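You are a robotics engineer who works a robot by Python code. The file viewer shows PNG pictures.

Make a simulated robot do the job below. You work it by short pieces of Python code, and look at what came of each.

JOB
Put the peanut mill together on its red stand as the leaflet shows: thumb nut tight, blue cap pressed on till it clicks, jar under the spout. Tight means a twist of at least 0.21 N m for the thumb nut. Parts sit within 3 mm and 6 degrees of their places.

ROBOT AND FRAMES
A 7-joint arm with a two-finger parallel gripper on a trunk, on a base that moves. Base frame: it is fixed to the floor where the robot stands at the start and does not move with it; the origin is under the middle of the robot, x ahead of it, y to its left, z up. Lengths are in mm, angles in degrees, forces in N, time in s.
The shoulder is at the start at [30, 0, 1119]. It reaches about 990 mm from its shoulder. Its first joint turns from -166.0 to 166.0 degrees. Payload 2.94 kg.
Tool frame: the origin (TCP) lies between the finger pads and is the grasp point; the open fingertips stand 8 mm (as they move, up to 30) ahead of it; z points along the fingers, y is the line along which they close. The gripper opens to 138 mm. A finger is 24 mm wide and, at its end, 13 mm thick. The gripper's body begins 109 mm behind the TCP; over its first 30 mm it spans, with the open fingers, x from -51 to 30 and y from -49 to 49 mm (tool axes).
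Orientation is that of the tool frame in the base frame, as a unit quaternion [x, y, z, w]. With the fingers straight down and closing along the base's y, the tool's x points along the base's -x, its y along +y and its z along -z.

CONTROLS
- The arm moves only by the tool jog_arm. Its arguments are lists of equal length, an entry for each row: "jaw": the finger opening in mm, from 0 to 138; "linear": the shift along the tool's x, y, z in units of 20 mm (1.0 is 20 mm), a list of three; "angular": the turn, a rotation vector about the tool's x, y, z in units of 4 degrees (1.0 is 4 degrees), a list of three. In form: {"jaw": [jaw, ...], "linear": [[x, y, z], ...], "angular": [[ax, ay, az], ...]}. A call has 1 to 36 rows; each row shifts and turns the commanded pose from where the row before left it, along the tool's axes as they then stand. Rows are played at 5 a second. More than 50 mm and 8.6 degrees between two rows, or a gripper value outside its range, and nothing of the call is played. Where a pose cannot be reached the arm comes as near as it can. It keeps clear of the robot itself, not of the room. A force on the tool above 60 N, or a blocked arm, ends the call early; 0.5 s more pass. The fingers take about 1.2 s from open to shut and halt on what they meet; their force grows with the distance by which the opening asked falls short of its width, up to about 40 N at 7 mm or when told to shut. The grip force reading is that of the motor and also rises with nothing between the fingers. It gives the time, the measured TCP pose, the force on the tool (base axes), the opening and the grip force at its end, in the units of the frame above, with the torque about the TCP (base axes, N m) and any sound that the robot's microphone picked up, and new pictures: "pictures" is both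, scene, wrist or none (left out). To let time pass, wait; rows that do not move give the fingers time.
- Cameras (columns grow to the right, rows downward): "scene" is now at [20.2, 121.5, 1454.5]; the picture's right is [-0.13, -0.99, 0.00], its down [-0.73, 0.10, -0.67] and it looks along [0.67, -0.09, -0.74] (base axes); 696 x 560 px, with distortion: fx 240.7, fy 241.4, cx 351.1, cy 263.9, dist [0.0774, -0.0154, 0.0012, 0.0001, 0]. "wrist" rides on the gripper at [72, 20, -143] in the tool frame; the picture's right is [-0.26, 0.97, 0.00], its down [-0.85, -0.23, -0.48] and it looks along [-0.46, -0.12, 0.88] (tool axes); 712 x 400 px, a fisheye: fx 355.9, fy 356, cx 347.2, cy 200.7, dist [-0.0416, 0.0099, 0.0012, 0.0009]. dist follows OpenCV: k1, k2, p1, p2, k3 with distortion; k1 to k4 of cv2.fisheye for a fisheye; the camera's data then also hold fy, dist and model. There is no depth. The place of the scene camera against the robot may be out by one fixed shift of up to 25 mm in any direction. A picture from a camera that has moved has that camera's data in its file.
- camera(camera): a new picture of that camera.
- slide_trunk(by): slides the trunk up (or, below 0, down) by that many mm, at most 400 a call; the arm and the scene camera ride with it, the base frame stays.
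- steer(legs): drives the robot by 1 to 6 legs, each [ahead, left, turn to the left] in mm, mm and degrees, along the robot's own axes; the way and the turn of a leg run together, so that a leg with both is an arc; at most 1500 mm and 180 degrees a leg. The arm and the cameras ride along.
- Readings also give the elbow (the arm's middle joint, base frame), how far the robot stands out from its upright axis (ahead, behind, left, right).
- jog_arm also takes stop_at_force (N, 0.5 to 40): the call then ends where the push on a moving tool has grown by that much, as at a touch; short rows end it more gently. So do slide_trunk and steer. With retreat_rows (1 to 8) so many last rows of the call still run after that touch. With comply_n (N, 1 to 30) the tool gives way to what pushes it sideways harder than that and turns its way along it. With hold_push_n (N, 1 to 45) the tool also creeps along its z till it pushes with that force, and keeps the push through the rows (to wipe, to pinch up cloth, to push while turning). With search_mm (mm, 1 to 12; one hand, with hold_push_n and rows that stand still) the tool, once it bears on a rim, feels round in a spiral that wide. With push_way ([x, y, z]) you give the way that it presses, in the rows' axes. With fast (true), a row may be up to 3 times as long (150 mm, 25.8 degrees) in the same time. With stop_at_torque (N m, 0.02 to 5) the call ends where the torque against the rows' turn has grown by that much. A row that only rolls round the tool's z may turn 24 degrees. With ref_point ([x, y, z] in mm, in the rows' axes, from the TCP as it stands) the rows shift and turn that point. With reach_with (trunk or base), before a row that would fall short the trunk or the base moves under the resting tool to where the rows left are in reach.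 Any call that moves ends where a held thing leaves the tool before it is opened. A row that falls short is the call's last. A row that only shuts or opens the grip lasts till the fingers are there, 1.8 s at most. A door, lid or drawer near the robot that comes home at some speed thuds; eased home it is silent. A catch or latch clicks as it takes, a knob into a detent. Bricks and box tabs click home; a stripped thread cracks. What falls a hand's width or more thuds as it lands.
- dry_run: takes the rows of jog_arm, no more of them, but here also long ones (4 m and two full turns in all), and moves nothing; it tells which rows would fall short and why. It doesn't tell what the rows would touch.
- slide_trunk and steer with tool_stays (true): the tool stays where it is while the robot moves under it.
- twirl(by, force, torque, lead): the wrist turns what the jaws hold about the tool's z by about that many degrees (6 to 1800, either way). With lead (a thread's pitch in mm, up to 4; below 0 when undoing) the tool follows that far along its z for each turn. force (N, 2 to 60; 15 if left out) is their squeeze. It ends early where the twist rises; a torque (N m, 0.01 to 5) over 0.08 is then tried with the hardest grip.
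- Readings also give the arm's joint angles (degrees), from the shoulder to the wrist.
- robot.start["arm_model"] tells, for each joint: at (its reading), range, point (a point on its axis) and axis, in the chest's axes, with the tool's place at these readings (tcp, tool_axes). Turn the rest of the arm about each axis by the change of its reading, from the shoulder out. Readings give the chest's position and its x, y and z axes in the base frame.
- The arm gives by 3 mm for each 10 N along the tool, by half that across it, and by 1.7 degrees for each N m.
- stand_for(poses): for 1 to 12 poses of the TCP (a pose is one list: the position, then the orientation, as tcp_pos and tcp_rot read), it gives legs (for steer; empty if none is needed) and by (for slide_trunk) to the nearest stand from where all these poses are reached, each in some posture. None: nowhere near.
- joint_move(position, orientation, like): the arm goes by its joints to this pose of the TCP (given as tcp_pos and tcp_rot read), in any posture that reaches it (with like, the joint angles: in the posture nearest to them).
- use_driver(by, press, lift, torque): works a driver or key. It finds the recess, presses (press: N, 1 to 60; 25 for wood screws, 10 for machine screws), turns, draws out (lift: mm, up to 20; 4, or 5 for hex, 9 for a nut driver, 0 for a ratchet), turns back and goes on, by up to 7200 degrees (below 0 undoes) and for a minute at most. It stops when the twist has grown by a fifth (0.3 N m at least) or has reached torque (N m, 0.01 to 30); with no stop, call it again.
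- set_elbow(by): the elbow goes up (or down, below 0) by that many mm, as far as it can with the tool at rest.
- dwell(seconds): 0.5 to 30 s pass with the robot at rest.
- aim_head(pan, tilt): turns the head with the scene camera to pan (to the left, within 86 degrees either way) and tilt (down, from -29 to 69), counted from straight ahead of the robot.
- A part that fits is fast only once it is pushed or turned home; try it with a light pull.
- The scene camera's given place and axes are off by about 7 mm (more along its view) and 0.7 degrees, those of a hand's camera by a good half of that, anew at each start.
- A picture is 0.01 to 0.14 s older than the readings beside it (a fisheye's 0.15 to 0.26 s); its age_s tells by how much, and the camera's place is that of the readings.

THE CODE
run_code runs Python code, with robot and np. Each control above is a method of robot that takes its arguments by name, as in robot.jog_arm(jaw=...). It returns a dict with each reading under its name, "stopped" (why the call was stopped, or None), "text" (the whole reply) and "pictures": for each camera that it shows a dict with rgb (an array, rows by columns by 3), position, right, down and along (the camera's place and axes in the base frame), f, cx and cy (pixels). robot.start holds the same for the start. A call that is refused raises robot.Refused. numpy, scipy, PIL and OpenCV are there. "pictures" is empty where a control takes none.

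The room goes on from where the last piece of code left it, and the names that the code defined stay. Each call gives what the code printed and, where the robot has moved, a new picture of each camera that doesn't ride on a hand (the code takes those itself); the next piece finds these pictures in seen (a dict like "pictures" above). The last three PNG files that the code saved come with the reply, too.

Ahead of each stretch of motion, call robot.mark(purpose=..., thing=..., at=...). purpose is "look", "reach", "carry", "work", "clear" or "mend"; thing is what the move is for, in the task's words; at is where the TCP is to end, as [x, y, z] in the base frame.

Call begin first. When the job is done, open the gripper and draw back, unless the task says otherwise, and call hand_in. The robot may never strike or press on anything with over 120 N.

Request:
begin()

```text
The code runs in /workdir/runs/start0.
clock: 0.0
tcp_pos: [390.7, 160.1, 1181.1]
tcp_rot: [0.0, 1.0, 0.0, 0.001]
force: [-0.7, -0.3, -0.3]
moment: [0.04, -0.03, 0.01]
grip_width: 137.8
grip_force: 0.0
joint angles: [-34.5, 1.6, -10.7, 98.2, 0.3, 80.2, 23.8]
elbow: [68.7, 22.5, 1476.8]
trunk travel left (down, up): [-339.0, 114.0]
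robot x, y, heading: [-2.7, 2.3, -0.1]
stands out: [442.0, 283.0, 283.0, 283.0]
chest position: [-0.1, 0.2, 1119.7]
chest axes: [[1.0, 0.0, 0.0], [0.0, 1.0, 0.0], [0.0, 0.0, 1.0]]
head pan, tilt: [-7.7, 47.9]
at 0 s; pictures: scene
```

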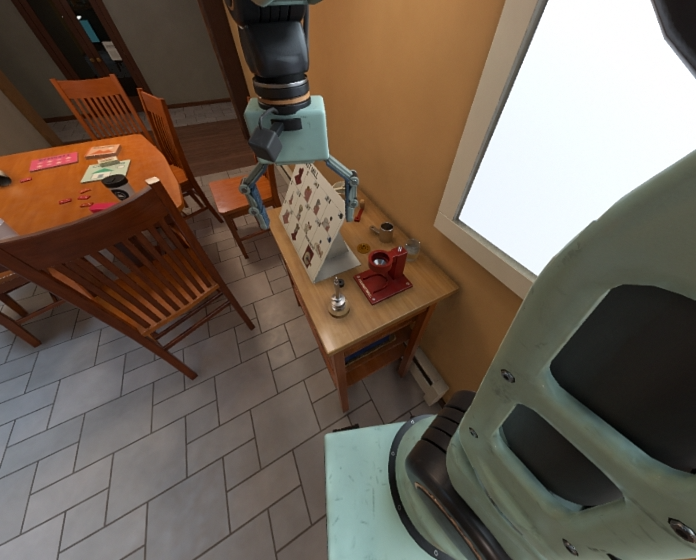

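```python
from PIL import Image
import cv2
print(robot.start.keys())
print(robot.start['text'])
print(robot.start['arm_model'])
r=robot.camera(camera='scene'); p=r['pictures']['scene']
print({k:v for k,v in p.items() if k!='rgb'})
Image.fromarray(p['rgb']).crop((250,140,480,360)).resize((1150,1100),Image.LANCZOS).save('s.png')
r=robot.camera(camera='wrist'); w=r['pictures']['wrist']
print({k:v for k,v in w.items() if k!='rgb'})
Image.fromarray(w['rgb']).resize((1424,800),Image.LANCZOS).save('w.png')
```

```text
dict_keys(['stopped', 'text', 'clock', 'tcp_pos', 'tcp_rot', 'force', 'moment', 'grip_width', 'grip_force', 'joint angles', 'elbow', 'trunk travel left (down, up)', 'robot x, y, heading', 'stands out', 'chest position', 'chest axes', 'head pan, tilt', 'pictures', 'arm_model'])
clock: 0.0
tcp_pos: [390.7, 160.1, 1181.1]
tcp_rot: [0.0, 1.0, 0.0, 0.001]
force: [-0.7, -0.3, -0.3]
moment: [0.04, -0.03, 0.01]
grip_width: 137.8
grip_force: 0.0
joint angles: [-34.5, 1.6, -10.7, 98.2, 0.3, 80.2, 23.8]
elbow: [68.7, 22.5, 1476.8]
trunk travel left (down, up): [-339.0, 114.0]
robot x, y, heading: [-2.7, 2.3, -0.1]
stands out: [442.0, 283.0, 283.0, 283.0]
chest position: [-0.1, 0.2, 1119.7]
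chest axes: [[1.0, 0.0, 0.0], [0.0, 1.0, 0.0], [0.0, 0.0, 1.0]]
head pan, tilt: [-7.7, 47.9]
{'at': [-34.49, 1.63, -10.69, 98.16, 0.31, 80.24, 23.75], 'range': [[-164.0, 164.0], [-84.0, 118.0], [-147.0, 147.0], [2.0, 147.0], [-164.0, 164.0], [-115.0, 115.0], [-172.0, 172.0]], 'point': [[30.0, 0.0, -140.0], [30.0, 0.0, 0.0], [32.5, 1.7, 108.0], [69.7, 19.6, 358.9], [176.0, 66.5, 373.6], [390.7, 161.0, 333.2], [390.7, 161.0, 263.2]], 'axis': [[0.0, 0.0, -1.0], [-0.5663, 0.8242, 0.0], [0.0234, 0.0161, 0.9996], [-0.4036, 0.9149, -0.0053], [0.902, 0.397, -0.1696], [-0.4028, 0.9153, 0.0001], [-0.0001, 0.0, -1.0]], 'slides': [False, False, False, False, False, False, False], 'tcp': [390.6, 161.0, 61.2], 'tool_axes': [[-1.0, 0.0, 0.0001], [0.0, 1.0, 0.0], [-0.0001, 0.0, -1.0]]}
{'position': array([  20.2,  121.5, 1454.5]), 'right': array([-0.1334, -0.9911,  0.    ]), 'down': array([-0.7348,  0.0989, -0.671 ]), 'along': array([ 0.665 , -0.0895, -0.7414]), 'f': 240.7, 'cx': 351.1, 'cy': 263.9, 'fy': 241.4, 'dist': array([ 0.0774, -0.0154,  0.0012,  0.0001,  0.    ]), 'model': 'radial', 'age_s': 0.034}
{'position': array([ 318.3,  181.9, 1323.9]), 'right': array([ 0.2616,  0.9652, -0.0021]), 'down': array([ 0.8499, -0.2294,  0.4744]), 'along': array([ 0.4575, -0.1259, -0.8802]), 'f': 355.9, 'cx': 347.2, 'cy': 200.7, 'fy': 356.0, 'dist': array([-0.0416,  0.0099,  0.0012,  0.0009]), 'model': 'fisheye', 'age_s': 0.256}
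at 0 s; pictures: s.png, w.png
```

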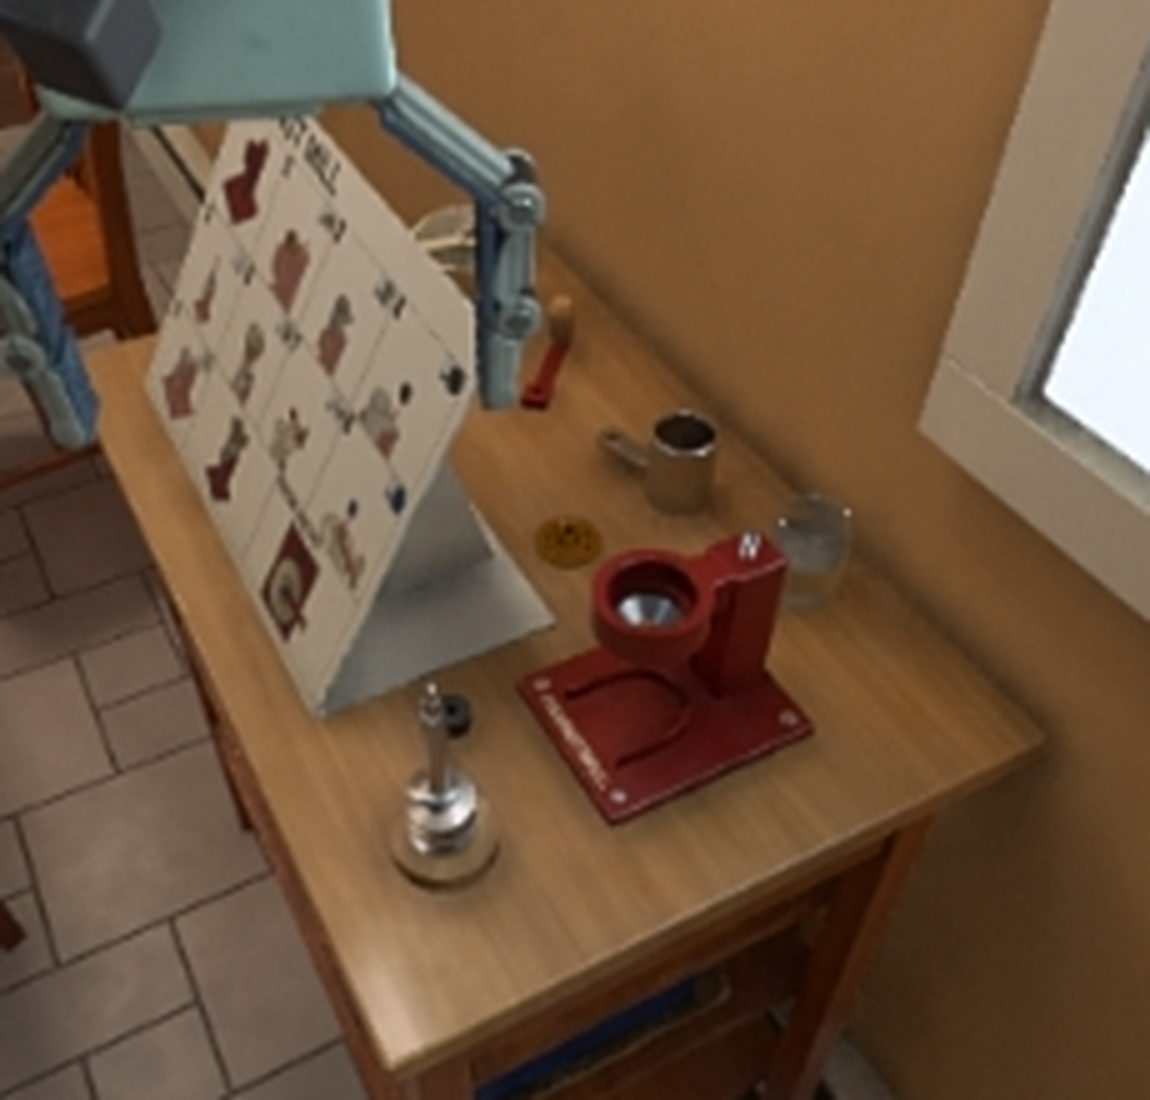

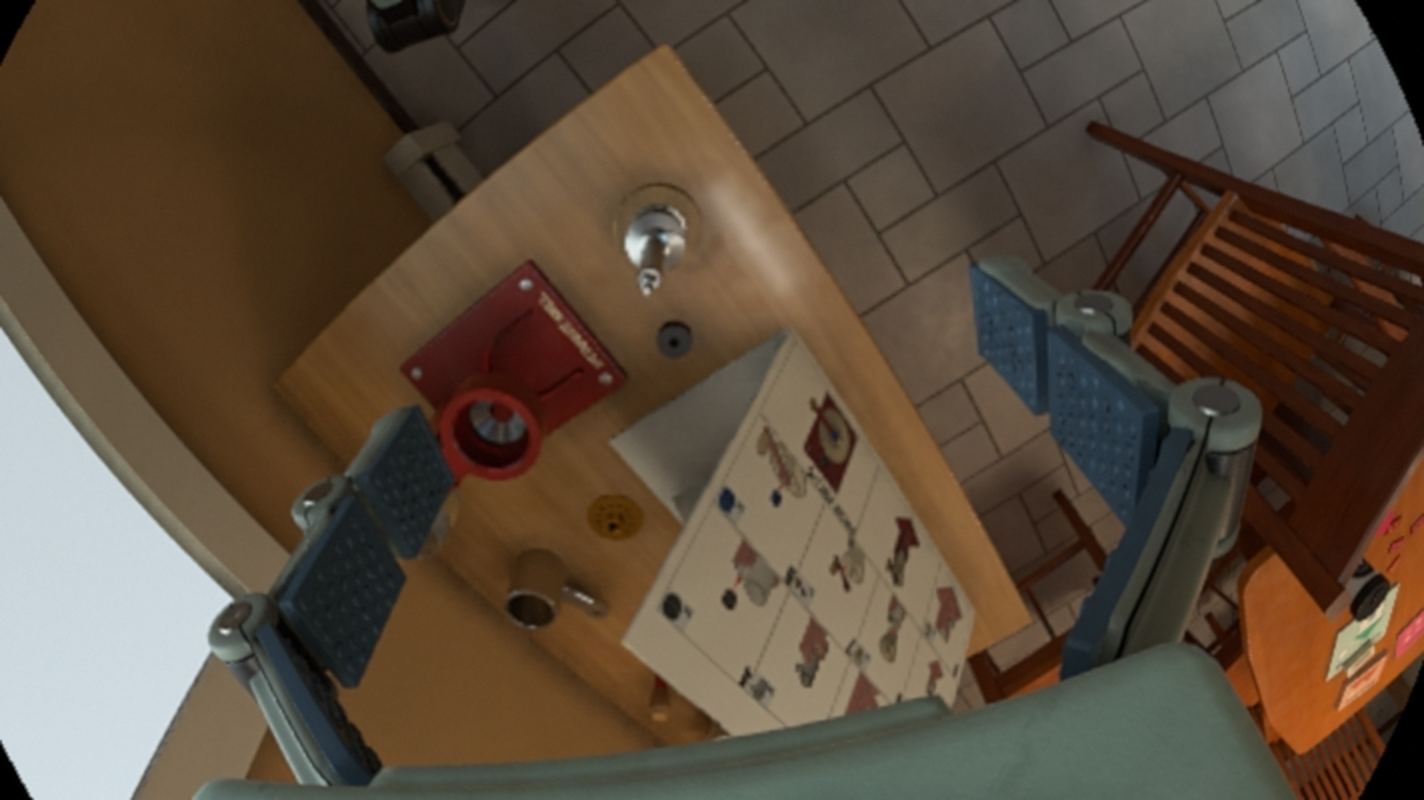

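```python
from scipy.spatial.transform import Rotation as R
np.set_printoptions(precision=2,suppress=True,linewidth=150)
def Kof(p): return np.array([[p['f'],0,p['cx']],[0,p['fy'],p['cy']],[0,0,1.]])
def Rc(p): return np.array([p['right'],p['down'],p['along']]).T
def ray(p,uv):
    uv=np.array(uv,float).reshape(-1,1,2)
    if p['model']=='fisheye': n=cv2.fisheye.undistortPoints(uv,Kof(p),np.array(p['dist'],float))
    else: n=cv2.undistortPointsIter(uv,Kof(p),np.array(p['dist'],float),None,None,(3,100,1e-9))
    n=n.reshape(-1,2); d=np.c_[n,np.ones(len(n))]@Rc(p).T
    d/=np.linalg.norm(d,axis=1)[:,None]
    return d[0] if len(d)==1 else d
def proj(p,X):
    X=np.array(X,float).reshape(-1,3); c=((X-p['position'])@Rc(p)).reshape(-1,1,3)
    if p['model']=='fisheye': uv,_=cv2.fisheye.projectPoints(c,np.zeros(3),np.zeros(3),Kof(p),np.array(p['dist'],float))
    else: uv,_=cv2.projectPoints(c,np.zeros(3),np.zeros(3),Kof(p),np.array(p['dist'],float))
    uv=uv.reshape(-1,2); return uv[0] if len(uv)==1 else uv
def onz(p,uv,z):
    d=ray(p,uv)
    if d.ndim==1: return p['position']+d*(z-p['position'][2])/d[2]
    return p['position']+d*((z-p['position'][2])/d[:,2])[:,None]
def tri(*obs):
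    A=np.zeros((3,3));b=np.zeros(3)
    for p,uv in obs:
        d=ray(p,uv);M=np.eye(3)-np.outer(d,d);A+=M;b+=M@p['position']
    X=np.linalg.solve(A,b)
    res=[np.linalg.norm(np.cross(X-p['position'],ray(p,uv))) for p,uv in obs]
    return X,np.array(res)
def crop(p,box,s,name):
    im=Image.fromarray(p['rgb'] if isinstance(p,dict) else p).crop(box); im=im.resize((im.width*s,im.height*s),Image.BICUBIC); im.save(name)
s0=p;w0=w
S=lambda x,y:(250+(x+.5)/5-.5,140+(y+.5)/5-.5)
W=lambda x,y:((x+.5)/2-.5,(y+.5)/2-.5)
for n,a,b in [('corner FR',(388,1072),(667,45)),('corner BR',(1045,740),(277,381)),('screw1',(618,797),(526,285)),('screw2',(543,684),(606,379)),('screw3',(789,718),(416,373)),('disc',(568,541),(615,516)),('nut',(453,712),(674,340)),('auger tip',(432,686),(648,291)),('leaf corner',(320,712),(789,331)),('leaf top',(470,290),(623,642)),('cup',(686,432),(531,609)),('ring',(650,592),(490,432))]:
    print(n,*tri((s0,S(*a)),(w0,W(*b))))
for n,uv in [('chair leg',(193,377)),('chair leg2',(252,329)),('chair leg3',(38,345)),('table leg',(345,411)),('table leg b',(404,376)),('chair2 leg',(247,258)),('chair3 leg',(222,222))]:
    print(n,onz(s0,uv,0))
```

```text
corner FR [306.51 157.26 757.  ] [4.64 4.64]
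corner BR [ 484.19 -323.57  747.54] [6.86 6.86]
screw1 [464.41  -9.83 768.55] [4.62 4.62]
screw2 [567.96  26.78 767.53] [6.24 6.24]
screw3 [ 513.99 -143.72  767.39] [4.98 4.98]
disc [724.16 -18.52 755.14] [7.16 7.16]
nut [542.58  96.06 779.41] [6.65 6.65]
auger tip [447.31 112.16 927.78] [5.95 5.95]
leaf corner [560.49 190.31 774.61] [7.17 7.17]
leaf top [ 558.     75.01 1100.5 ] [10.31 10.31]
cup [ 787.3  -129.03  805.64] [6.71 6.71]
ring [529.44 -34.54 895.94] [5.55 5.55]
chair leg [604.91 930.33   0.  ]
chair leg2 [850.28 655.84   0.  ]
chair leg3 [ 938.19 1856.74    0.  ]
table leg [317.03 113.39   0.  ]
table leg b [ 439.65 -237.09    0.  ]
chair2 leg [1504.26  785.58    0.  ]
chair3 leg [2015.02 1081.67    0.  ]
at 0 s; pictures: none, as the robot has not moved
```

```python
def avgpic(cam,n=6):
    ps=[robot.camera(camera=cam)['pictures'][cam] for _ in range(n)]
    q=dict(ps[-1]); q['rgb']=np.clip(np.mean([x['rgb'].astype(float) for x in ps],0)+.5,0,255).astype(np.uint8); return q
w0=avgpic('wrist'); s0=avgpic('scene')
def rect(p,O,U,V,w,h,res):
    xs,ys=np.meshgrid(np.arange(0,w,res),np.arange(0,h,res))
    X=np.array(O)+xs[...,None]*np.array(U)+ys[...,None]*np.array(V)
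    uv=proj(p,X.reshape(-1,3)).reshape(xs.shape+(2,)).astype(np.float32)
    return cv2.remap(p['rgb'],uv[...,0],uv[...,1],cv2.INTER_CUBIC)
print(onz(w0,W(1031,622),757),onz(w0,W(667,45),757),onz(w0,W(277,381),757))
A=onz(w0,W(789,331),760);B=onz(w0,W(974,613),760);print(A,B)
U=(A-B)/np.linalg.norm(A-B)
d=ray(w0,W(623,642));t=((A-w0['position'])@U)/(d@U);T=w0['position']+t*d;print(T)
V=(A-T)/np.linalg.norm(A-T);print(np.linalg.norm(A-B),np.linalg.norm(A-T))
O=T-U*np.linalg.norm(A-B)
Image.fromarray(rect(w0,O-10*U-10*V,U,V,460,400,0.4)).save('w.png')
Image.fromarray(rect(s0,O-10*U-10*V,U,V,460,400,0.4)).save('s.png')
crop(s0,(0,0,696,560),2,'s2.png')
```

```text
[1030.77  430.03  757.  ] [305.67 161.83 757.  ] [ 477.67 -307.04  757.  ]
[565.52 197.76 760.  ] [976.93 349.73 760.  ]
[ 618.31   54.85 1031.43]
438.5823662539045 311.2671227110665
at 0 s; pictures: w.png, s.png, s2.png
```

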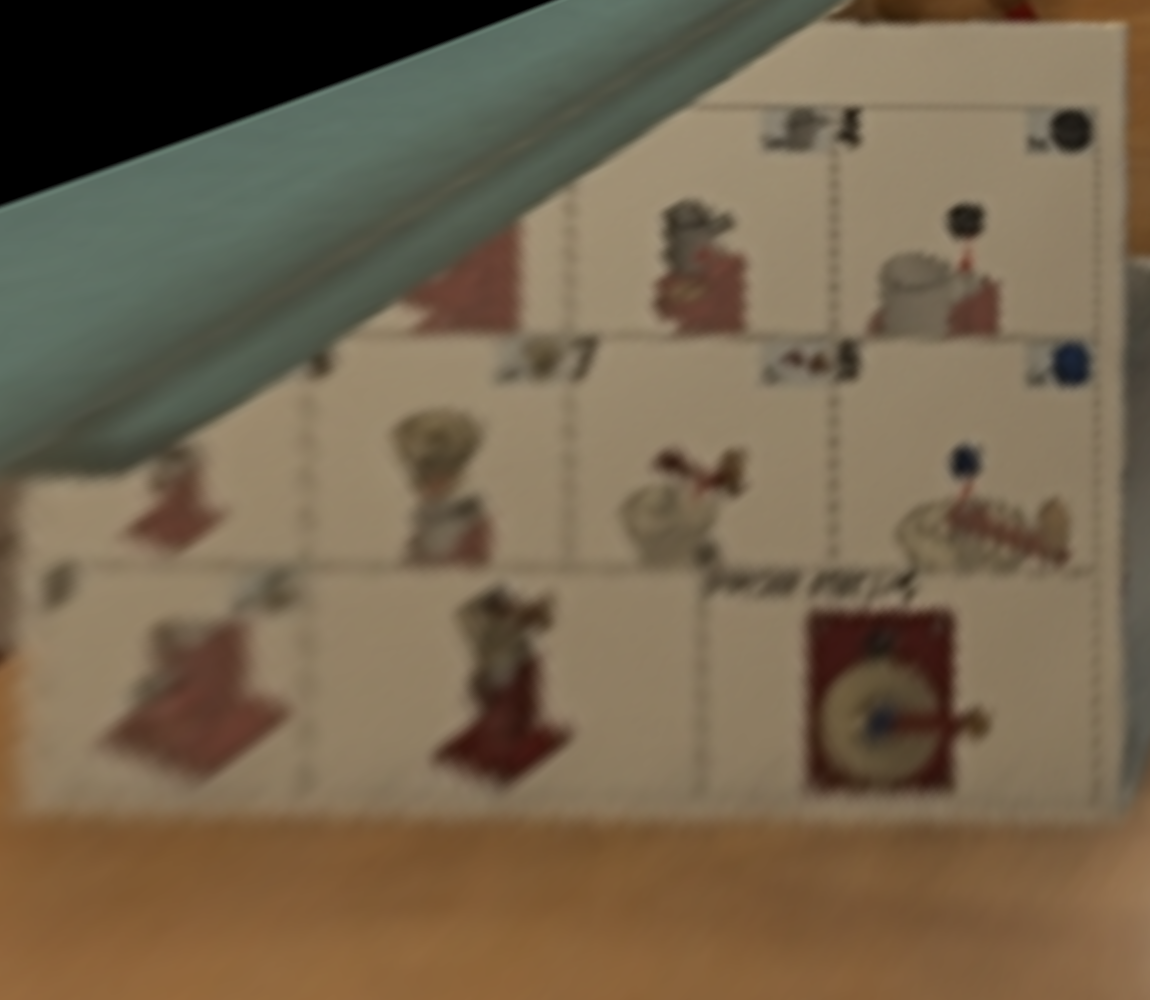

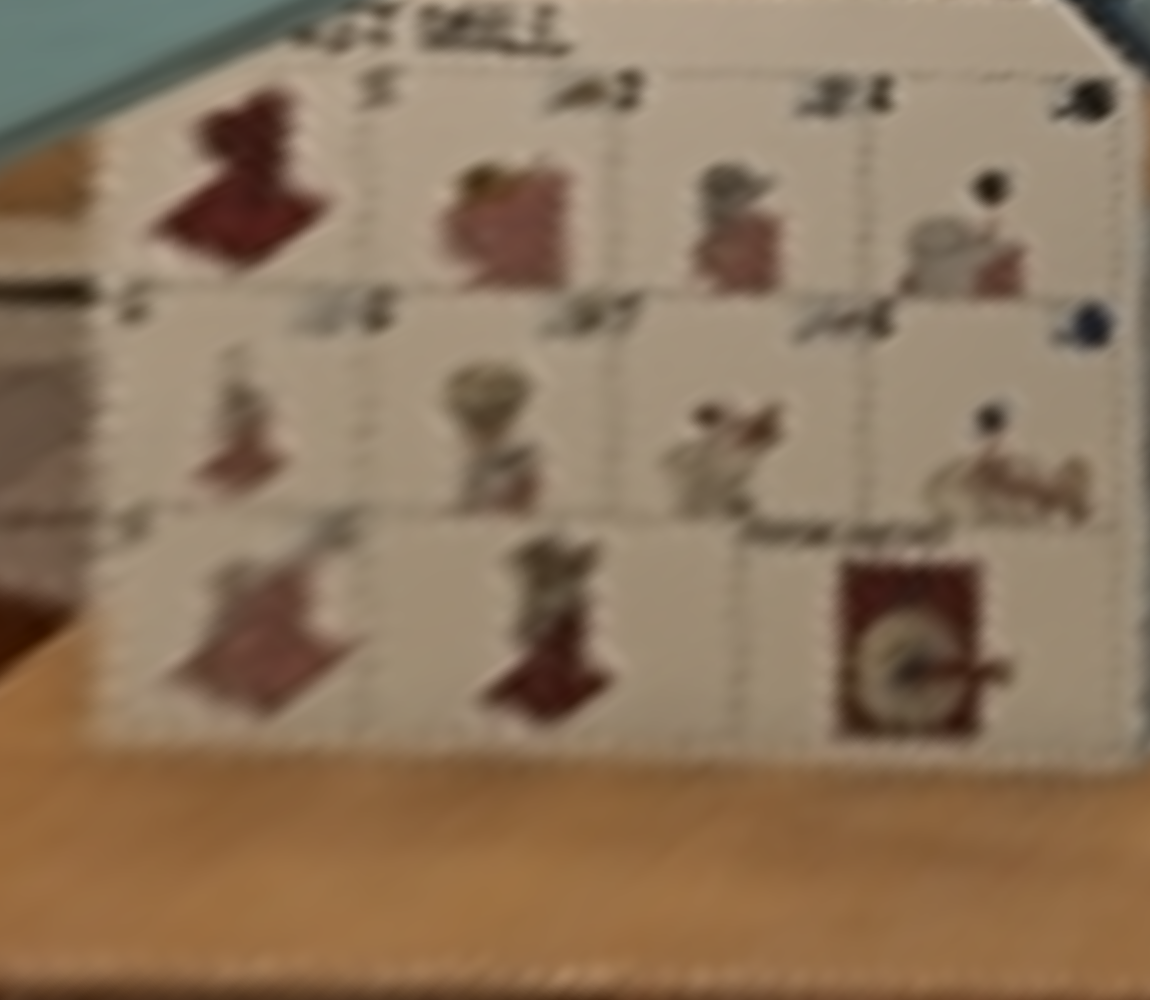

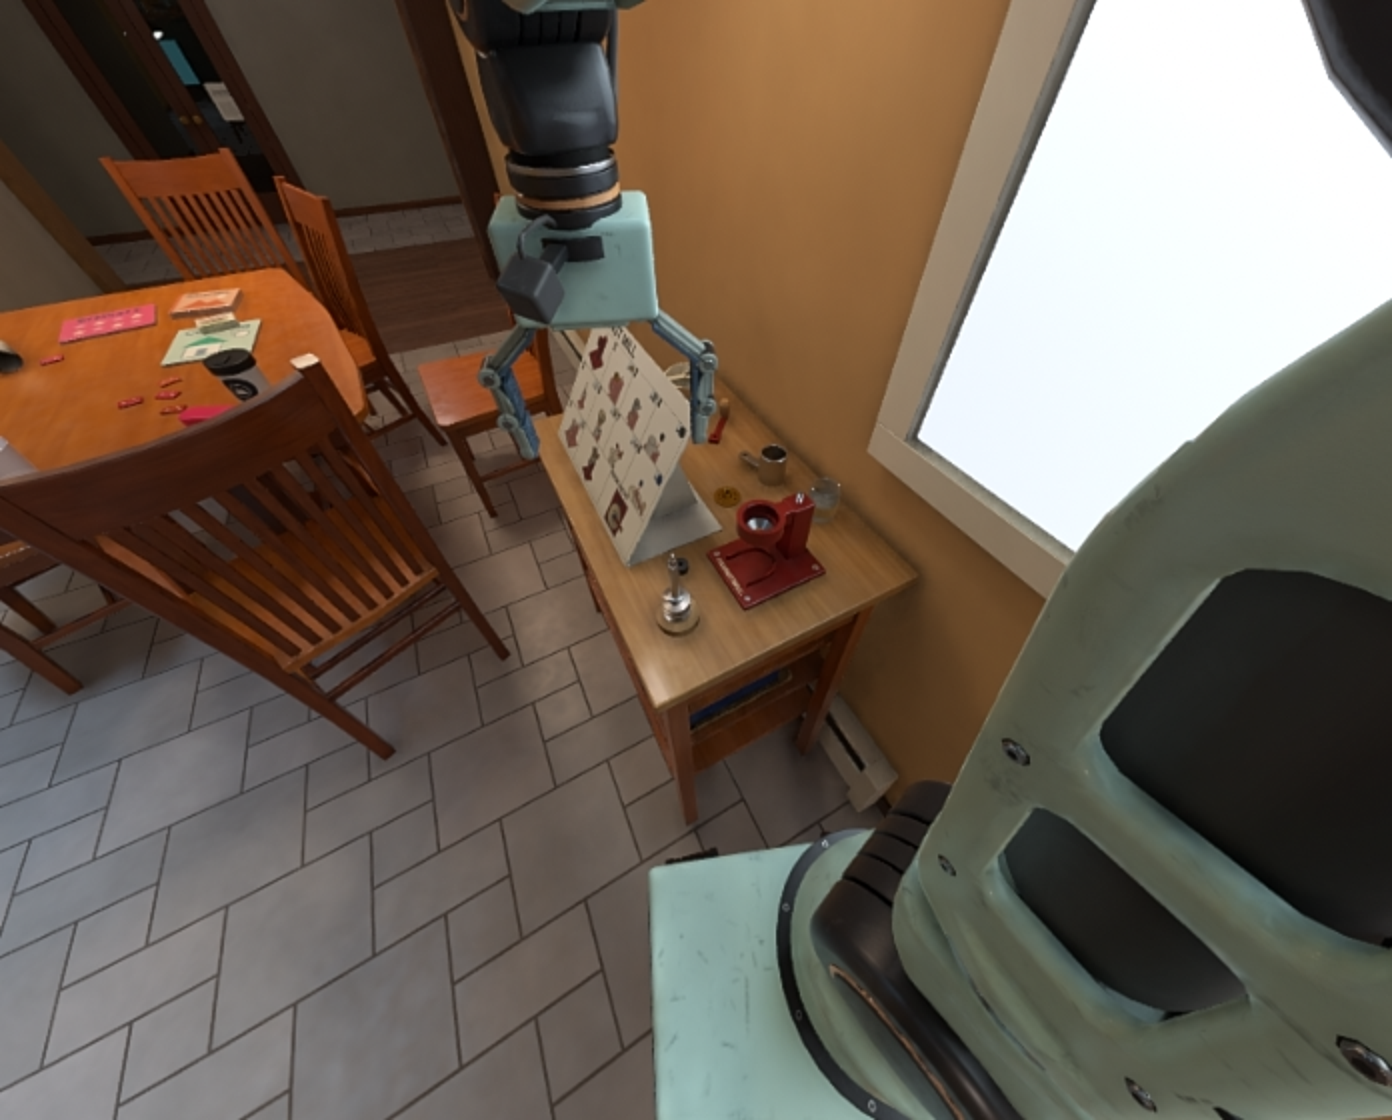

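```python
T0=np.array([305.7,161.8]); eu=np.array([1030.8-305.7,430-161.8]); eu/=np.linalg.norm(eu); ev=np.array([eu[1],-eu[0]])
def tuv(X): X=np.array(X)[:2]-T0; return np.array([X@eu,X@ev])
def fuv(u,v): return T0+u*eu+v*ev
print(eu,np.degrees(np.arctan2(eu[1],eu[0])))
for n,a,z in [('FR',(388,1072),757),('BR',(1045,740),757),('FL',(85,355),757),('disc',(568,541),760),('barrel',(680,492),757),('jar',(805,580),757),('crank hub',(536,398),765),('crank knob',(558,340),765),('hopper',(450,235),830),('auger',(445,845),757)]:
    X=onz(s0,S(*a),z);print(n,X,tuv(X))
for n,a,z in [('disc',(615,516),760),('barrel',(540,572),757),('jar',(432,520),757),('crank knob',(660,695),765),('auger',(657,225),757),('wheel',(415,25),50),('heater',(420,140),150)]:
    X=onz(w0,W(*a),z);print(n,X,tuv(X))
print('wheel',onz(s0,(345,428),50))
for z in (900,1000,1100):
    print(z,onz(s0,(153,181),z),onz(s0,(0,243),z),onz(s0,(100,213),z))
print('chairleg wrist',onz(w0,W(1090,128),0))
print(tri((s0,(219,286)),(w0,W(1232,192))))
Image.fromarray(rect(s0,[1600,1300,0],[0,-1,0],[-1,0,0],1800,1800,2)).save('s.png')
Image.fromarray(rect(w0,[1600,1300,0],[0,-1,0],[-1,0,0],1800,1800,2)).save('w.png')
```

```text
[0.94 0.35] 20.298426728034265
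FR [307.41 152.71 757.  ] [-1.55  9.12]
BR [ 483.51 -324.87  757.  ] [ -2.06 518.13]
FL [1042.35  394.39  757.  ] [771.59  37.41]
disc [725.3  -23.94 760.  ] [329.1  319.77]
barrel [ 775.07 -130.43  757.  ] [338.85 436.91]
jar [ 658.47 -205.45  757.  ] [203.46 466.82]
crank hub [910.99 -25.01 765.  ] [502.89 385.19]
crank knob [997.97 -59.77 765.  ] [572.42 447.97]
hopper [1090.76   34.05  830.  ] [691.99 392.16]
auger [452.56 105.42 757.  ] [118.18 103.82]
disc [715.78  -9.94 760.  ] [325.04 303.34]
barrel [ 772.   -117.01  757.  ] [340.62 423.26]
jar [ 678.05 -207.67  757.  ] [221.06 475.7 ]
crank knob [999.56 -49.24 765.  ] [577.56 438.64]
auger [446.76 113.84 757.  ] [115.66  93.91]
wheel [  94.71 -288.66   50.  ] [-354.16  349.29]
heater [ 310.9  -308.97  150.  ] [-158.44  443.34]
wheel [239.55 121.45  50.  ]
900 [1097.14  821.07  900.  ] [ 749.81 1114.8   900.  ] [881.02 911.01 900.  ]
1000 [ 902.92  694.91 1000.  ] [ 618.23  935.66 1000.  ] [ 725.78  768.63 1000.  ]
1100 [ 708.7   568.75 1100.  ] [ 486.65  756.53 1100.  ] [ 570.53  626.24 1100.  ]
chairleg wrist [602.25 940.65   0.  ]
(array([ 395.81,  385.77, 1046.29]), array([34.44, 34.44]))
at 0 s; pictures: s.png, w.png
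```

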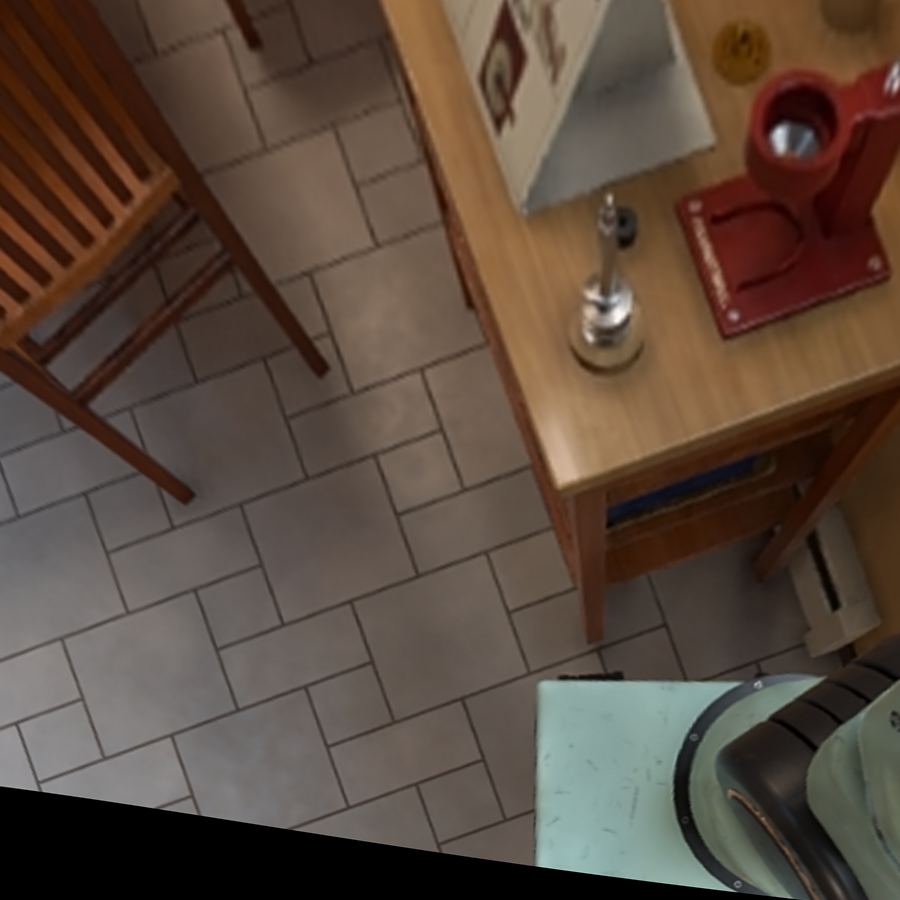

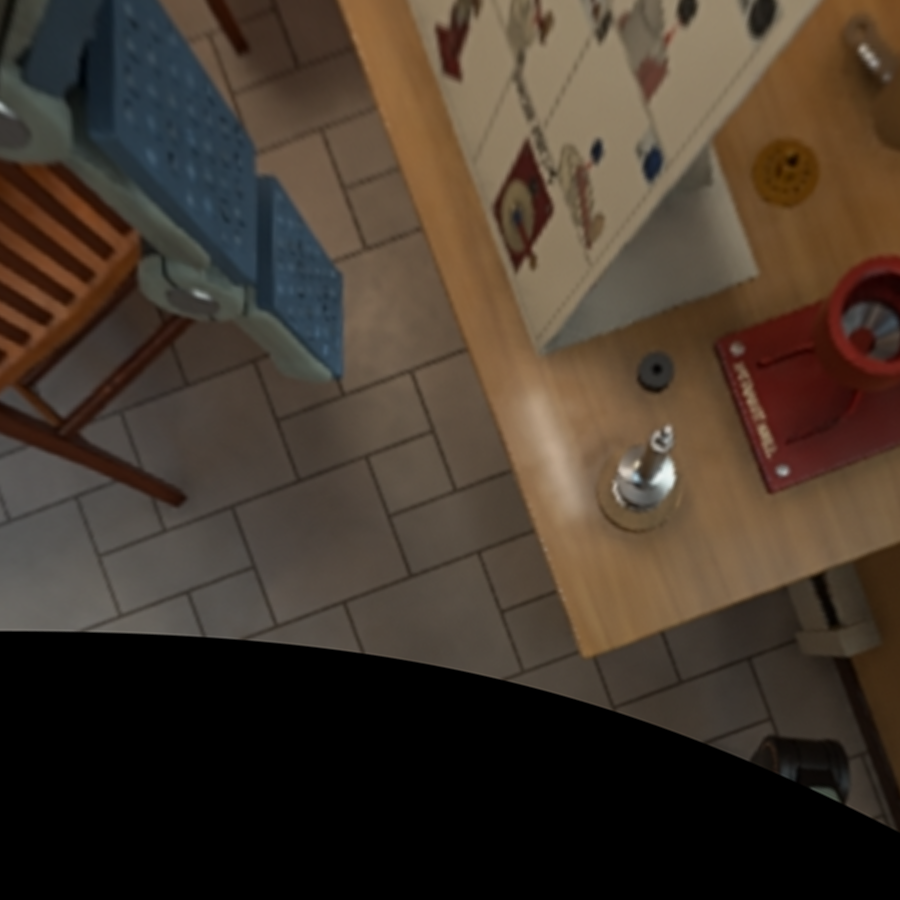

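```python
from scipy.spatial.transform import Slerp
from scipy.optimize import least_squares
from scipy.interpolate import CubicSpline
def Rdown(yaw): return R.from_euler('z',yaw,degrees=True)*R.from_quat([0,1,0,0])
def P3(u,v,z): return np.r_[fuv(u,v),z]
def pose(P,Rr): return list(map(float,P))+list(map(float,Rr.as_quat()))
for n,ps in [('barrel',[P3(340,428,800)]),('disc+barrel',[P3(325,305,765),P3(340,428,800),P3(340,428,950),P3(140,260,1100)]),('crank',[P3(540,415,770)]),('hopper',[P3(690,392,820)])]:
    try: print(n,robot.stand_for(poses=[pose(x,Rdown(0)) for x in ps])['text'])
    except Exception as e: print(n,e)
# arm width from scene picture
for uv in [(240,50),(309,50),(225,3),(322,2),(254,85),(309,80),(245,103),(324,100),(240,186),(358,180),(249,140)]:
    d=ray(s0,uv);t=(390.7-s0['position'][0])/d[0];print(uv,s0['position']+t*d-np.array([390.7,160.1,1181.1]))
for uv in [(385,160),(445,122),(458,135)]:
    for z in (0,180): print(uv,z,tuv(onz(w0,W(*uv),z)))
for uv in [(429,405),(449,388),(425,397)]:
    for z in (0,180): print(uv,z,tuv(onz(s0,uv,z)))
```

```text
barrel legs: [[75.0, -75.0, 0.0]]
by: 0.0
disc+barrel legs: [[75.0, -75.0, 0.0]]
by: 0.0
crank legs: None
by: None
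hopper legs: None
by: None
(240, 50) [  0.    33.5  224.46]
(309, 50) [  0.   -40.76 224.46]
(225, 3) [  0.    35.75 257.54]
(322, 2) [  0.   -58.72 259.1 ]
(254, 85) [  0.    28.27 194.54]
(309, 80) [  0.   -37.1  198.51]
(245, 103) [  0.    44.46 177.04]
(324, 100) [  0.   -53.35 178.35]
(240, 186) [ 0.   87.97 68.7 ]
(358, 180) [   0.   -100.08   66.81]
(249, 140) [  0.    53.39 134.95]
(385, 160) 0 [-201.67  586.78]
(385, 160) 180 [-171.69  505.03]
(445, 122) 0 [-173.72  438.68]
(445, 122) 180 [-147.55  377.07]
(458, 135) 0 [-135.94  434.78]
(458, 135) 180 [-114.9  373.7]
(429, 405) 0 [-184.98  450.97]
(429, 405) 180 [-196.95  387.58]
(449, 388) 0 [-172.27  601.17]
(449, 388) 180 [-185.82  519.19]
(425, 397) 0 [-147.24  456.75]
(425, 397) 180 [-163.89  392.64]
at 0 s; pictures: scene
```

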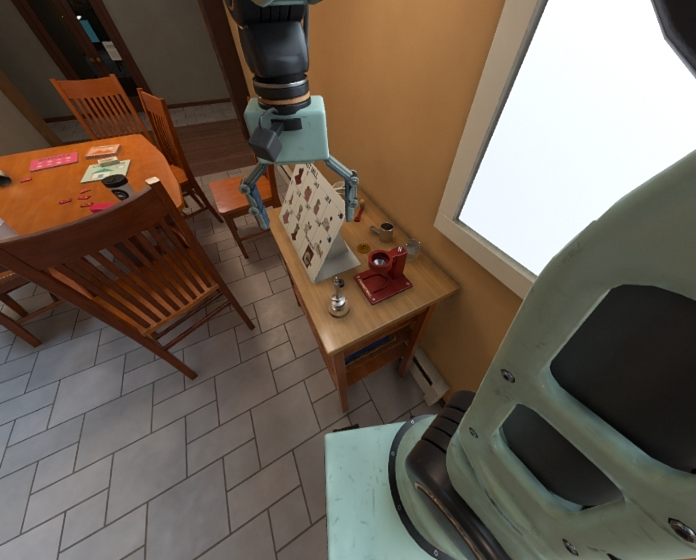

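```python
def Rlean(yaw,lean,az=None):
    # tool leaning so that fingers point toward azimuth az
    if az is None: az=yaw
    ax=np.array([np.sin(np.radians(az)),-np.cos(np.radians(az)),0])
    return R.from_rotvec(ax*np.radians(lean))*Rdown(yaw)
for u in (380,420,460,500):
    print(u,robot.stand_for(poses=[pose(P3(u,415,770),Rdown(0))])['text'].replace('\n',' '))
for n,X in (('crank',P3(530,410,770)),('hopper',P3(690,392,820))):
    for az in (0,-45):
        for lean in (10,20,30,45,60,80):
            print(n,az,lean,robot.stand_for(poses=[pose(X,Rlean(az,lean))])['text'].replace('\n',' '))
for u,v in ((690,200),(690,300),(600,300),(500,300),(690,100)):
    print(u,v,robot.stand_for(poses=[pose(P3(u,v,820),Rdown(-45))])['text'].replace('\n',' '))
```

```text
380 legs: None by: None
420 legs: None by: None
460 legs: None by: None
500 legs: None by: None
crank 0 10 legs: None by: None
crank 0 20 legs: None by: None
crank 0 30 legs: [[450.0, 525.0, 0.0]] by: -100.0
crank 0 45 legs: [[75.0, -75.0, 0.0]] by: -100.0
crank 0 60 legs: [[75.0, -75.0, 0.0]] by: -200.0
crank 0 80 legs: [[75.0, -75.0, 0.0]] by: -300.0
crank -45 10 legs: None by: None
crank -45 20 legs: [[450.0, 525.0, 0.0]] by: -100.0
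crank -45 30 legs: [[450.0, 525.0, 0.0]] by: -100.0
crank -45 45 legs: [[450.0, 525.0, 0.0]] by: 0.0
crank -45 60 legs: [[450.0, 525.0, 0.0]] by: 0.0
crank -45 80 legs: [[450.0, 525.0, 0.0]] by: 0.0
hopper 0 10 legs: None by: None
hopper 0 20 legs: None by: None
hopper 0 30 legs: None by: None
hopper 0 45 legs: [[450.0, 525.0, 0.0]] by: -100.0
hopper 0 60 legs: [[450.0, 525.0, 0.0]] by: -100.0
hopper 0 80 legs: [[450.0, 525.0, 0.0]] by: -200.0
hopper -45 10 legs: None by: None
hopper -45 20 legs: None by: None
hopper -45 30 legs: [[450.0, 525.0, 0.0]] by: 0.0
hopper -45 45 legs: [[450.0, 525.0, 0.0]] by: -100.0
hopper -45 60 legs: [[450.0, 525.0, 0.0]] by: 0.0
hopper -45 80 legs: [[450.0, 525.0, 0.0]] by: 0.0
690 200 legs: [[525.0, 600.0, 0.0]] by: 0.0
690 300 legs: None by: None
600 300 legs: [[450.0, 525.0, 0.0]] by: 0.0
500 300 legs: [[450.0, 525.0, 0.0]] by: 0.0
690 100 legs: [[450.0, 525.0, 0.0]] by: 0.0
at 0 s; pictures: scene
```

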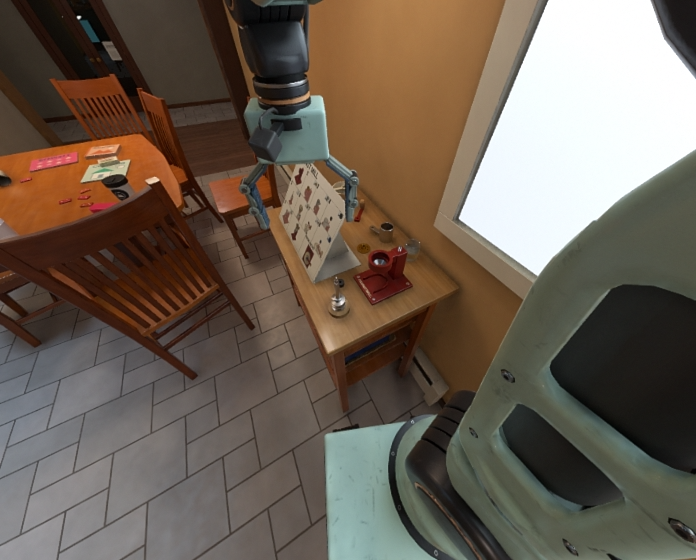

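```python
AM=robot.start['arm_model']
last=robot.start
def upd(r):
    global last
    if 'tcp_pos' in r: last=r
    return r
def cur(): return np.array(last['tcp_pos'],float),R.from_quat(last['tcp_rot'])
def brief(r):
    print({k:r[k] for k in ('stopped','clock','tcp_pos','tcp_rot','force','moment','grip_width','grip_force','joint angles','elbow') if k in r})
    known=('clock','tcp_pos','tcp_rot','force:','moment','grip_','joint angles','elbow','trunk travel','robot x','stands out','chest','head pan')
    for l in r['text'].split('\n'):
        if not l.startswith(known): print('  >',l)
P0,R0=cur()
CAMP=R0.inv().apply(w0['position']-P0); CAMR=R0.inv()*R.from_matrix(Rc(w0))
print(CAMP,CAMR.as_matrix().T)
robot.mark(purpose='reach',thing='peanut mill parts at the table end',at=[463,88,1181])
r=upd(robot.steer(legs=[[72,-72,0]])); print(r['text'])
print(tuv(r['robot x, y, heading']))
s1=avgpic('scene');w1=avgpic('wrist')
crop(w1,(0,0,712,400),2,'w.png');crop(s1,(230,140,460,380),5,'s.png')
```

```text
[  72.11   21.8  -142.94] [[-0.26  0.97  0.  ]
 [-0.85 -0.23 -0.47]
 [-0.46 -0.13  0.88]]
clock: 1.5
tcp_pos: [463.6, 90.5, 1180.7]
tcp_rot: [0.0, 1.0, 0.0, 0.001]
force: [0.4, -0.4, -0.2]
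moment: [-0.01, 0.06, 0.0]
grip_width: 137.8
grip_force: 0.1
joint angles: [-34.5, 1.6, -10.7, 98.2, 0.3, 80.2, 23.8]
elbow: [141.1, -51.3, 1476.9]
trunk travel left (down, up): [-339.0, 114.0]
robot x, y, heading: [72.0, -71.3, -0.2]
stands out: [442.0, 283.0, 283.0, 283.0]
chest position: [71.9, -70.9, 1119.5]
chest axes: [[1.0, -0.0001, -0.0001], [0.0001, 1.0, 0.0001], [0.0001, -0.0001, 1.0]]
head pan, tilt: [-7.7, 47.9]
[-300.05  137.55]
at 2 s; pictures: scene, w.png, s.png
```

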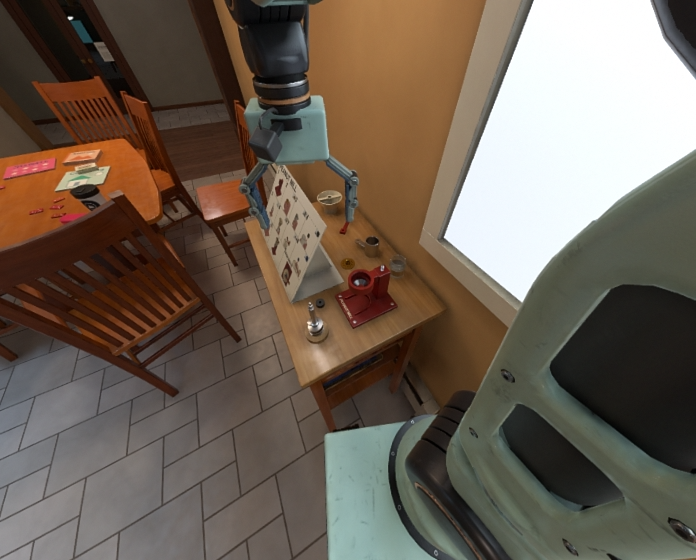

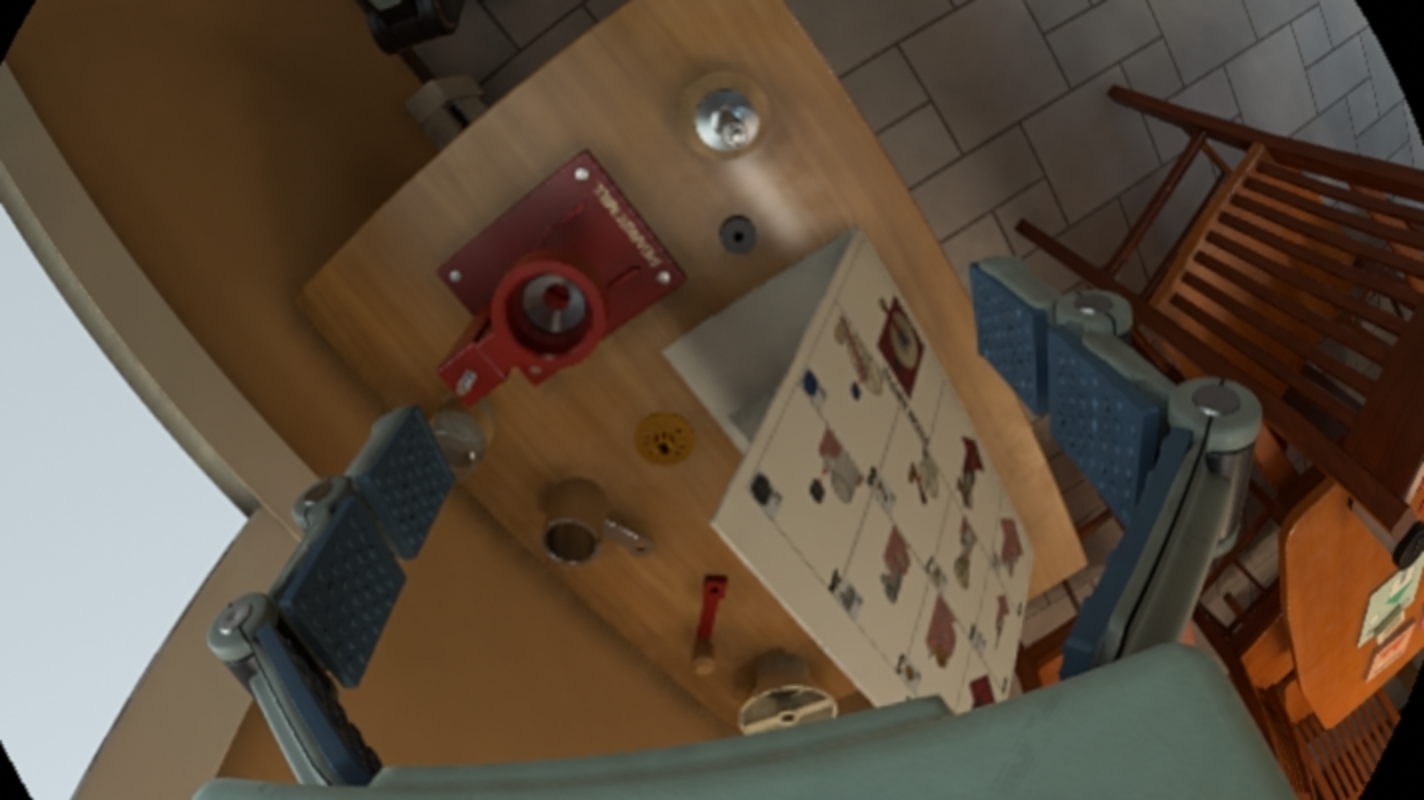

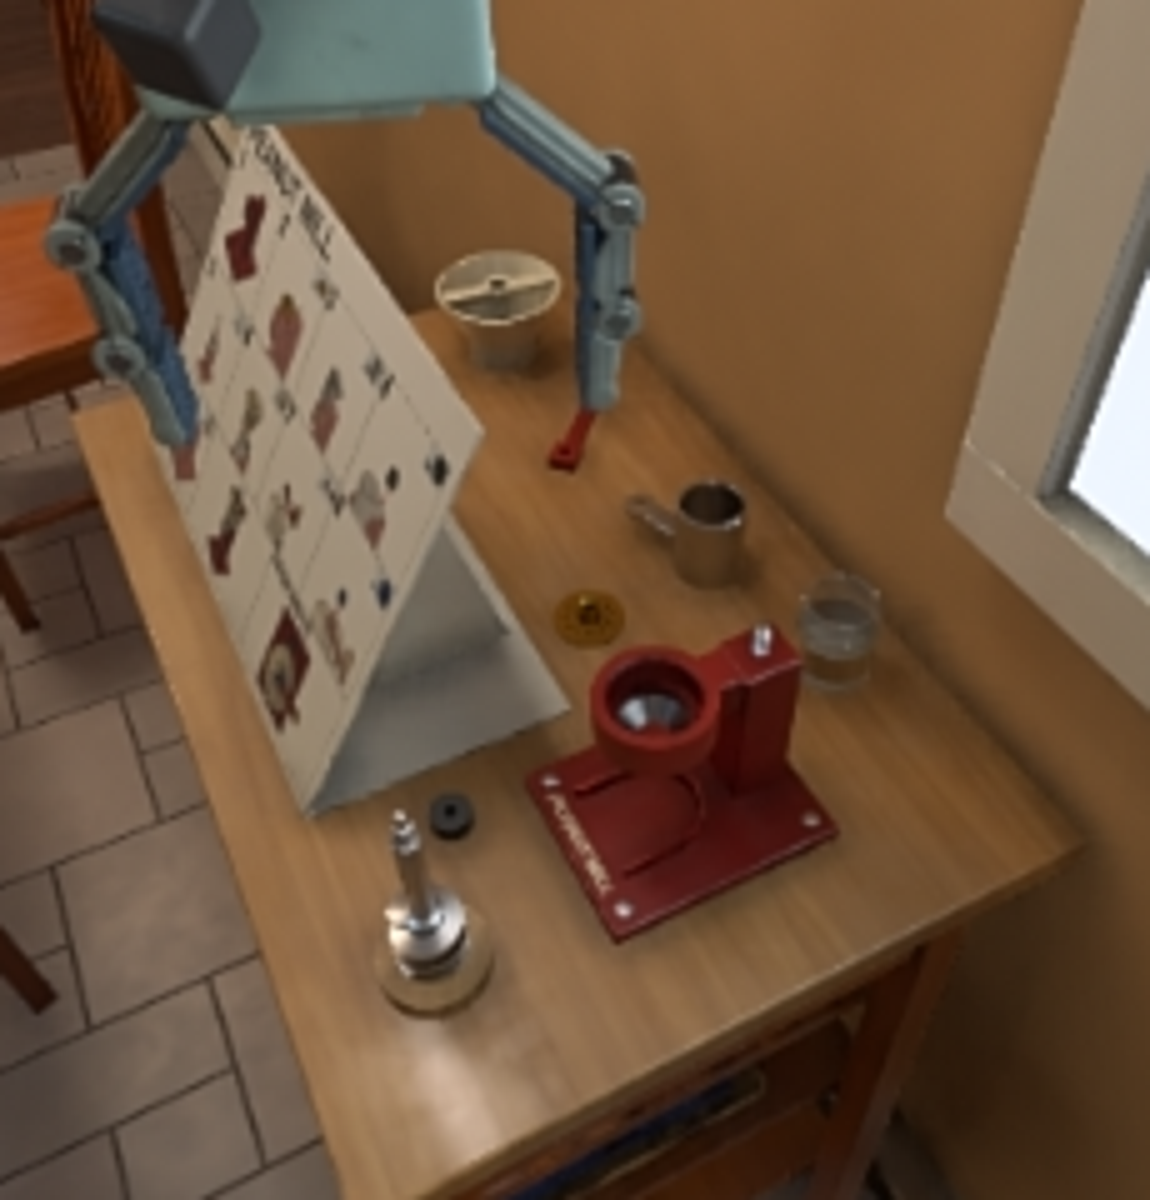

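```python
def rows_from(poses,start=None):
    P,Q=start if start is not None else cur()
    L=[];A=[]
    for p_,q_ in poses:
        L.append((Q.inv().apply(p_-P)/20).tolist()); A.append((np.degrees((Q.inv()*q_).as_rotvec())/4).tolist()); P,Q=p_,q_
    return L,A
def path(wps,start=None,vmax=42,wmax=7.5,blend=40,nmin=2):
    """smooth, corner-rounded path through waypoints [(P,R)], eased in and out"""
    P,Q=start if start is not None else cur()
    Ps=[P]+[np.array(w[0],float) for w in wps]; Qs=[Q]+[w[1] for w in wps]
    s=[0]
    for i in range(1,len(Ps)):
        s.append(s[-1]+max(np.linalg.norm(Ps[i]-Ps[i-1])/vmax,np.degrees((Qs[i-1].inv()*Qs[i]).magnitude())/wmax,1e-4))
    s=np.array(s);Ps=np.array(Ps);sl=Slerp(s,R.concatenate(Qs));Tt=s[-1]
    def at(x):
        h=min(blend/vmax,x,Tt-x) if len(Ps)>2 else 0
        xs=np.clip(x+np.linspace(-h,h,9),0,Tt)
        return np.array([np.interp(xs,s,Ps[:,k]).mean() for k in range(3)]),sl(xs).mean()
    n=max(nmin,int(np.ceil(Tt+1.6)))
    v=np.array([min(1,(i+.7)/2.5,(n-i-.4)/2.5) for i in range(n)]);x=np.cumsum(v)/v.sum()*Tt
    return [at(min(xx,Tt)) for xx in x]
JAW=138
def go(wps,jaw=None,dry=False,start=None,vmax=42,wmax=7.5,blend=40,nmin=2,jaw_span=(0,1),hold=0,quiet=False,**kw):
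    global JAW,CMD
    ps=path(wps,start,vmax,wmax,blend,nmin); L,A=rows_from(ps,start); n=len(L)
    if jaw is None: J=[JAW]*n
    else: J=[float(JAW+(jaw-JAW)*np.clip(((i+1)/n-jaw_span[0])/(jaw_span[1]-jaw_span[0]),0,1)) for i in range(n)]
    for _ in range(hold): L.append([0,0,0]);A.append([0,0,0]);J.append(J[-1])
    if dry:
        r=robot.dry_run(jaw=J,linear=L,angular=A);print(n,'rows:',r['text']);return ps
    r=upd(robot.jog_arm(jaw=J,linear=L,angular=A,**kw)); JAW=J[-1]; CMD=ps[-1]
    if not quiet: brief(r)
    P,Q=cur();print('err',P-ps[-1][0],np.degrees((Q*ps[-1][1].inv()).as_rotvec()))
    return r
def fk(q,full=False,chest=None):
    dq=np.radians(np.array(q)-np.array(AM['at']));M=np.eye(3);t=np.zeros(3);pts=[]
    for i in range(7):
        a=np.array(AM['axis'][i]);a=a/np.linalg.norm(a);p_=np.array(AM['point'][i]);pts.append(M@p_+t)
        Ri=R.from_rotvec(a*dq[i]).as_matrix();t=M@(p_-Ri@p_)+t;M=M@Ri
    C=np.array(last['chest axes']).T if chest is None else chest[1];c=np.array(last['chest position']) if chest is None else chest[0]
    P=C@(M@np.array(AM['tcp'])+t)+c;Q=R.from_matrix(C@M@np.array(AM['tool_axes']).T)
    return (P,Q,np.array(pts)@C.T+c) if full else (P,Q)
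print(fk(last['joint angles'])[0])
def campose(C,target,roll=0):
    a=np.array(target)-C;a/=np.linalg.norm(a);d=np.array([0,0,1.]);d-=a*(d@a);d/=np.linalg.norm(d)
    Q=R.from_matrix(np.array([np.cross(d,a),d,a]).T)*R.from_euler('z',roll,degrees=True)*CAMR.inv()
    return C-Q.apply(CAMP),Q
def vcam(P,Q):
    q=dict(w0);M=(Q*CAMR).as_matrix();q.update(position=P+Q.apply(CAMP),right=M[:,0],down=M[:,1],along=M[:,2]);return q
print('leaf top',tri((w0,W(623,642)),(w1,W(712,522))),'bottom',tri((w0,W(789,331)),(w1,W(860,229))))
LA,LB,LT=A,B,T; LN=np.cross(LB-LA,LT-LA);LN/=np.linalg.norm(LN);LN*=np.sign(LN[2])
HP=np.array([[x,y,z] for x in(-12,12) for y,z in((-85,10),(85,10),(-100,-68),(100,-68))]+[[x,y,z] for x in(-51,30) for y in(-50,50) for z in(-109,-180)]+[[100,25,-150],[-60,0,-272]])
PA,QA=campose(P3(400,-50,1120),P3(470,140,915),roll=-8)
print(PA,'clear',((PA+QA.apply(HP)-LA)@LN).min(),'wrist',PA+QA.apply([0,0,-272]))
print(proj(vcam(PA,QA),[LA,LB,LT,LT+LB-LA]))
_=go([(PA,QA)],dry=True)
```

```text
[ 462.5    89.99 1180.64]
leaf top (array([ 596.34,   64.12, 1052.81]), array([0.03, 0.03])) bottom (array([547.79, 197.75, 804.  ]), array([1.88, 1.88]))
[ 735.36  260.4  1004.38] clear 65.4449951164255 wrist [ 697.9   330.69 1264.46]
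[[213.4  -28.14]
 [544.13 142.29]
 [ 49.52 255.88]
 [498.28 396.93]]
11 rows: would fall short: row 10, 11 (row 10: the arm is stretched; short by 13.0 mm and 1.0 degrees; no clear posture reaches the last pose from here; it does with the base 100.0 mm ahead and 0.0 to the left; it does with the tool turned by [4.0, -14.0, 4.0] degrees about the base axes; with reach_with the robot looks for a place from which the rows are in reach)
at 2 s; pictures: scene
```

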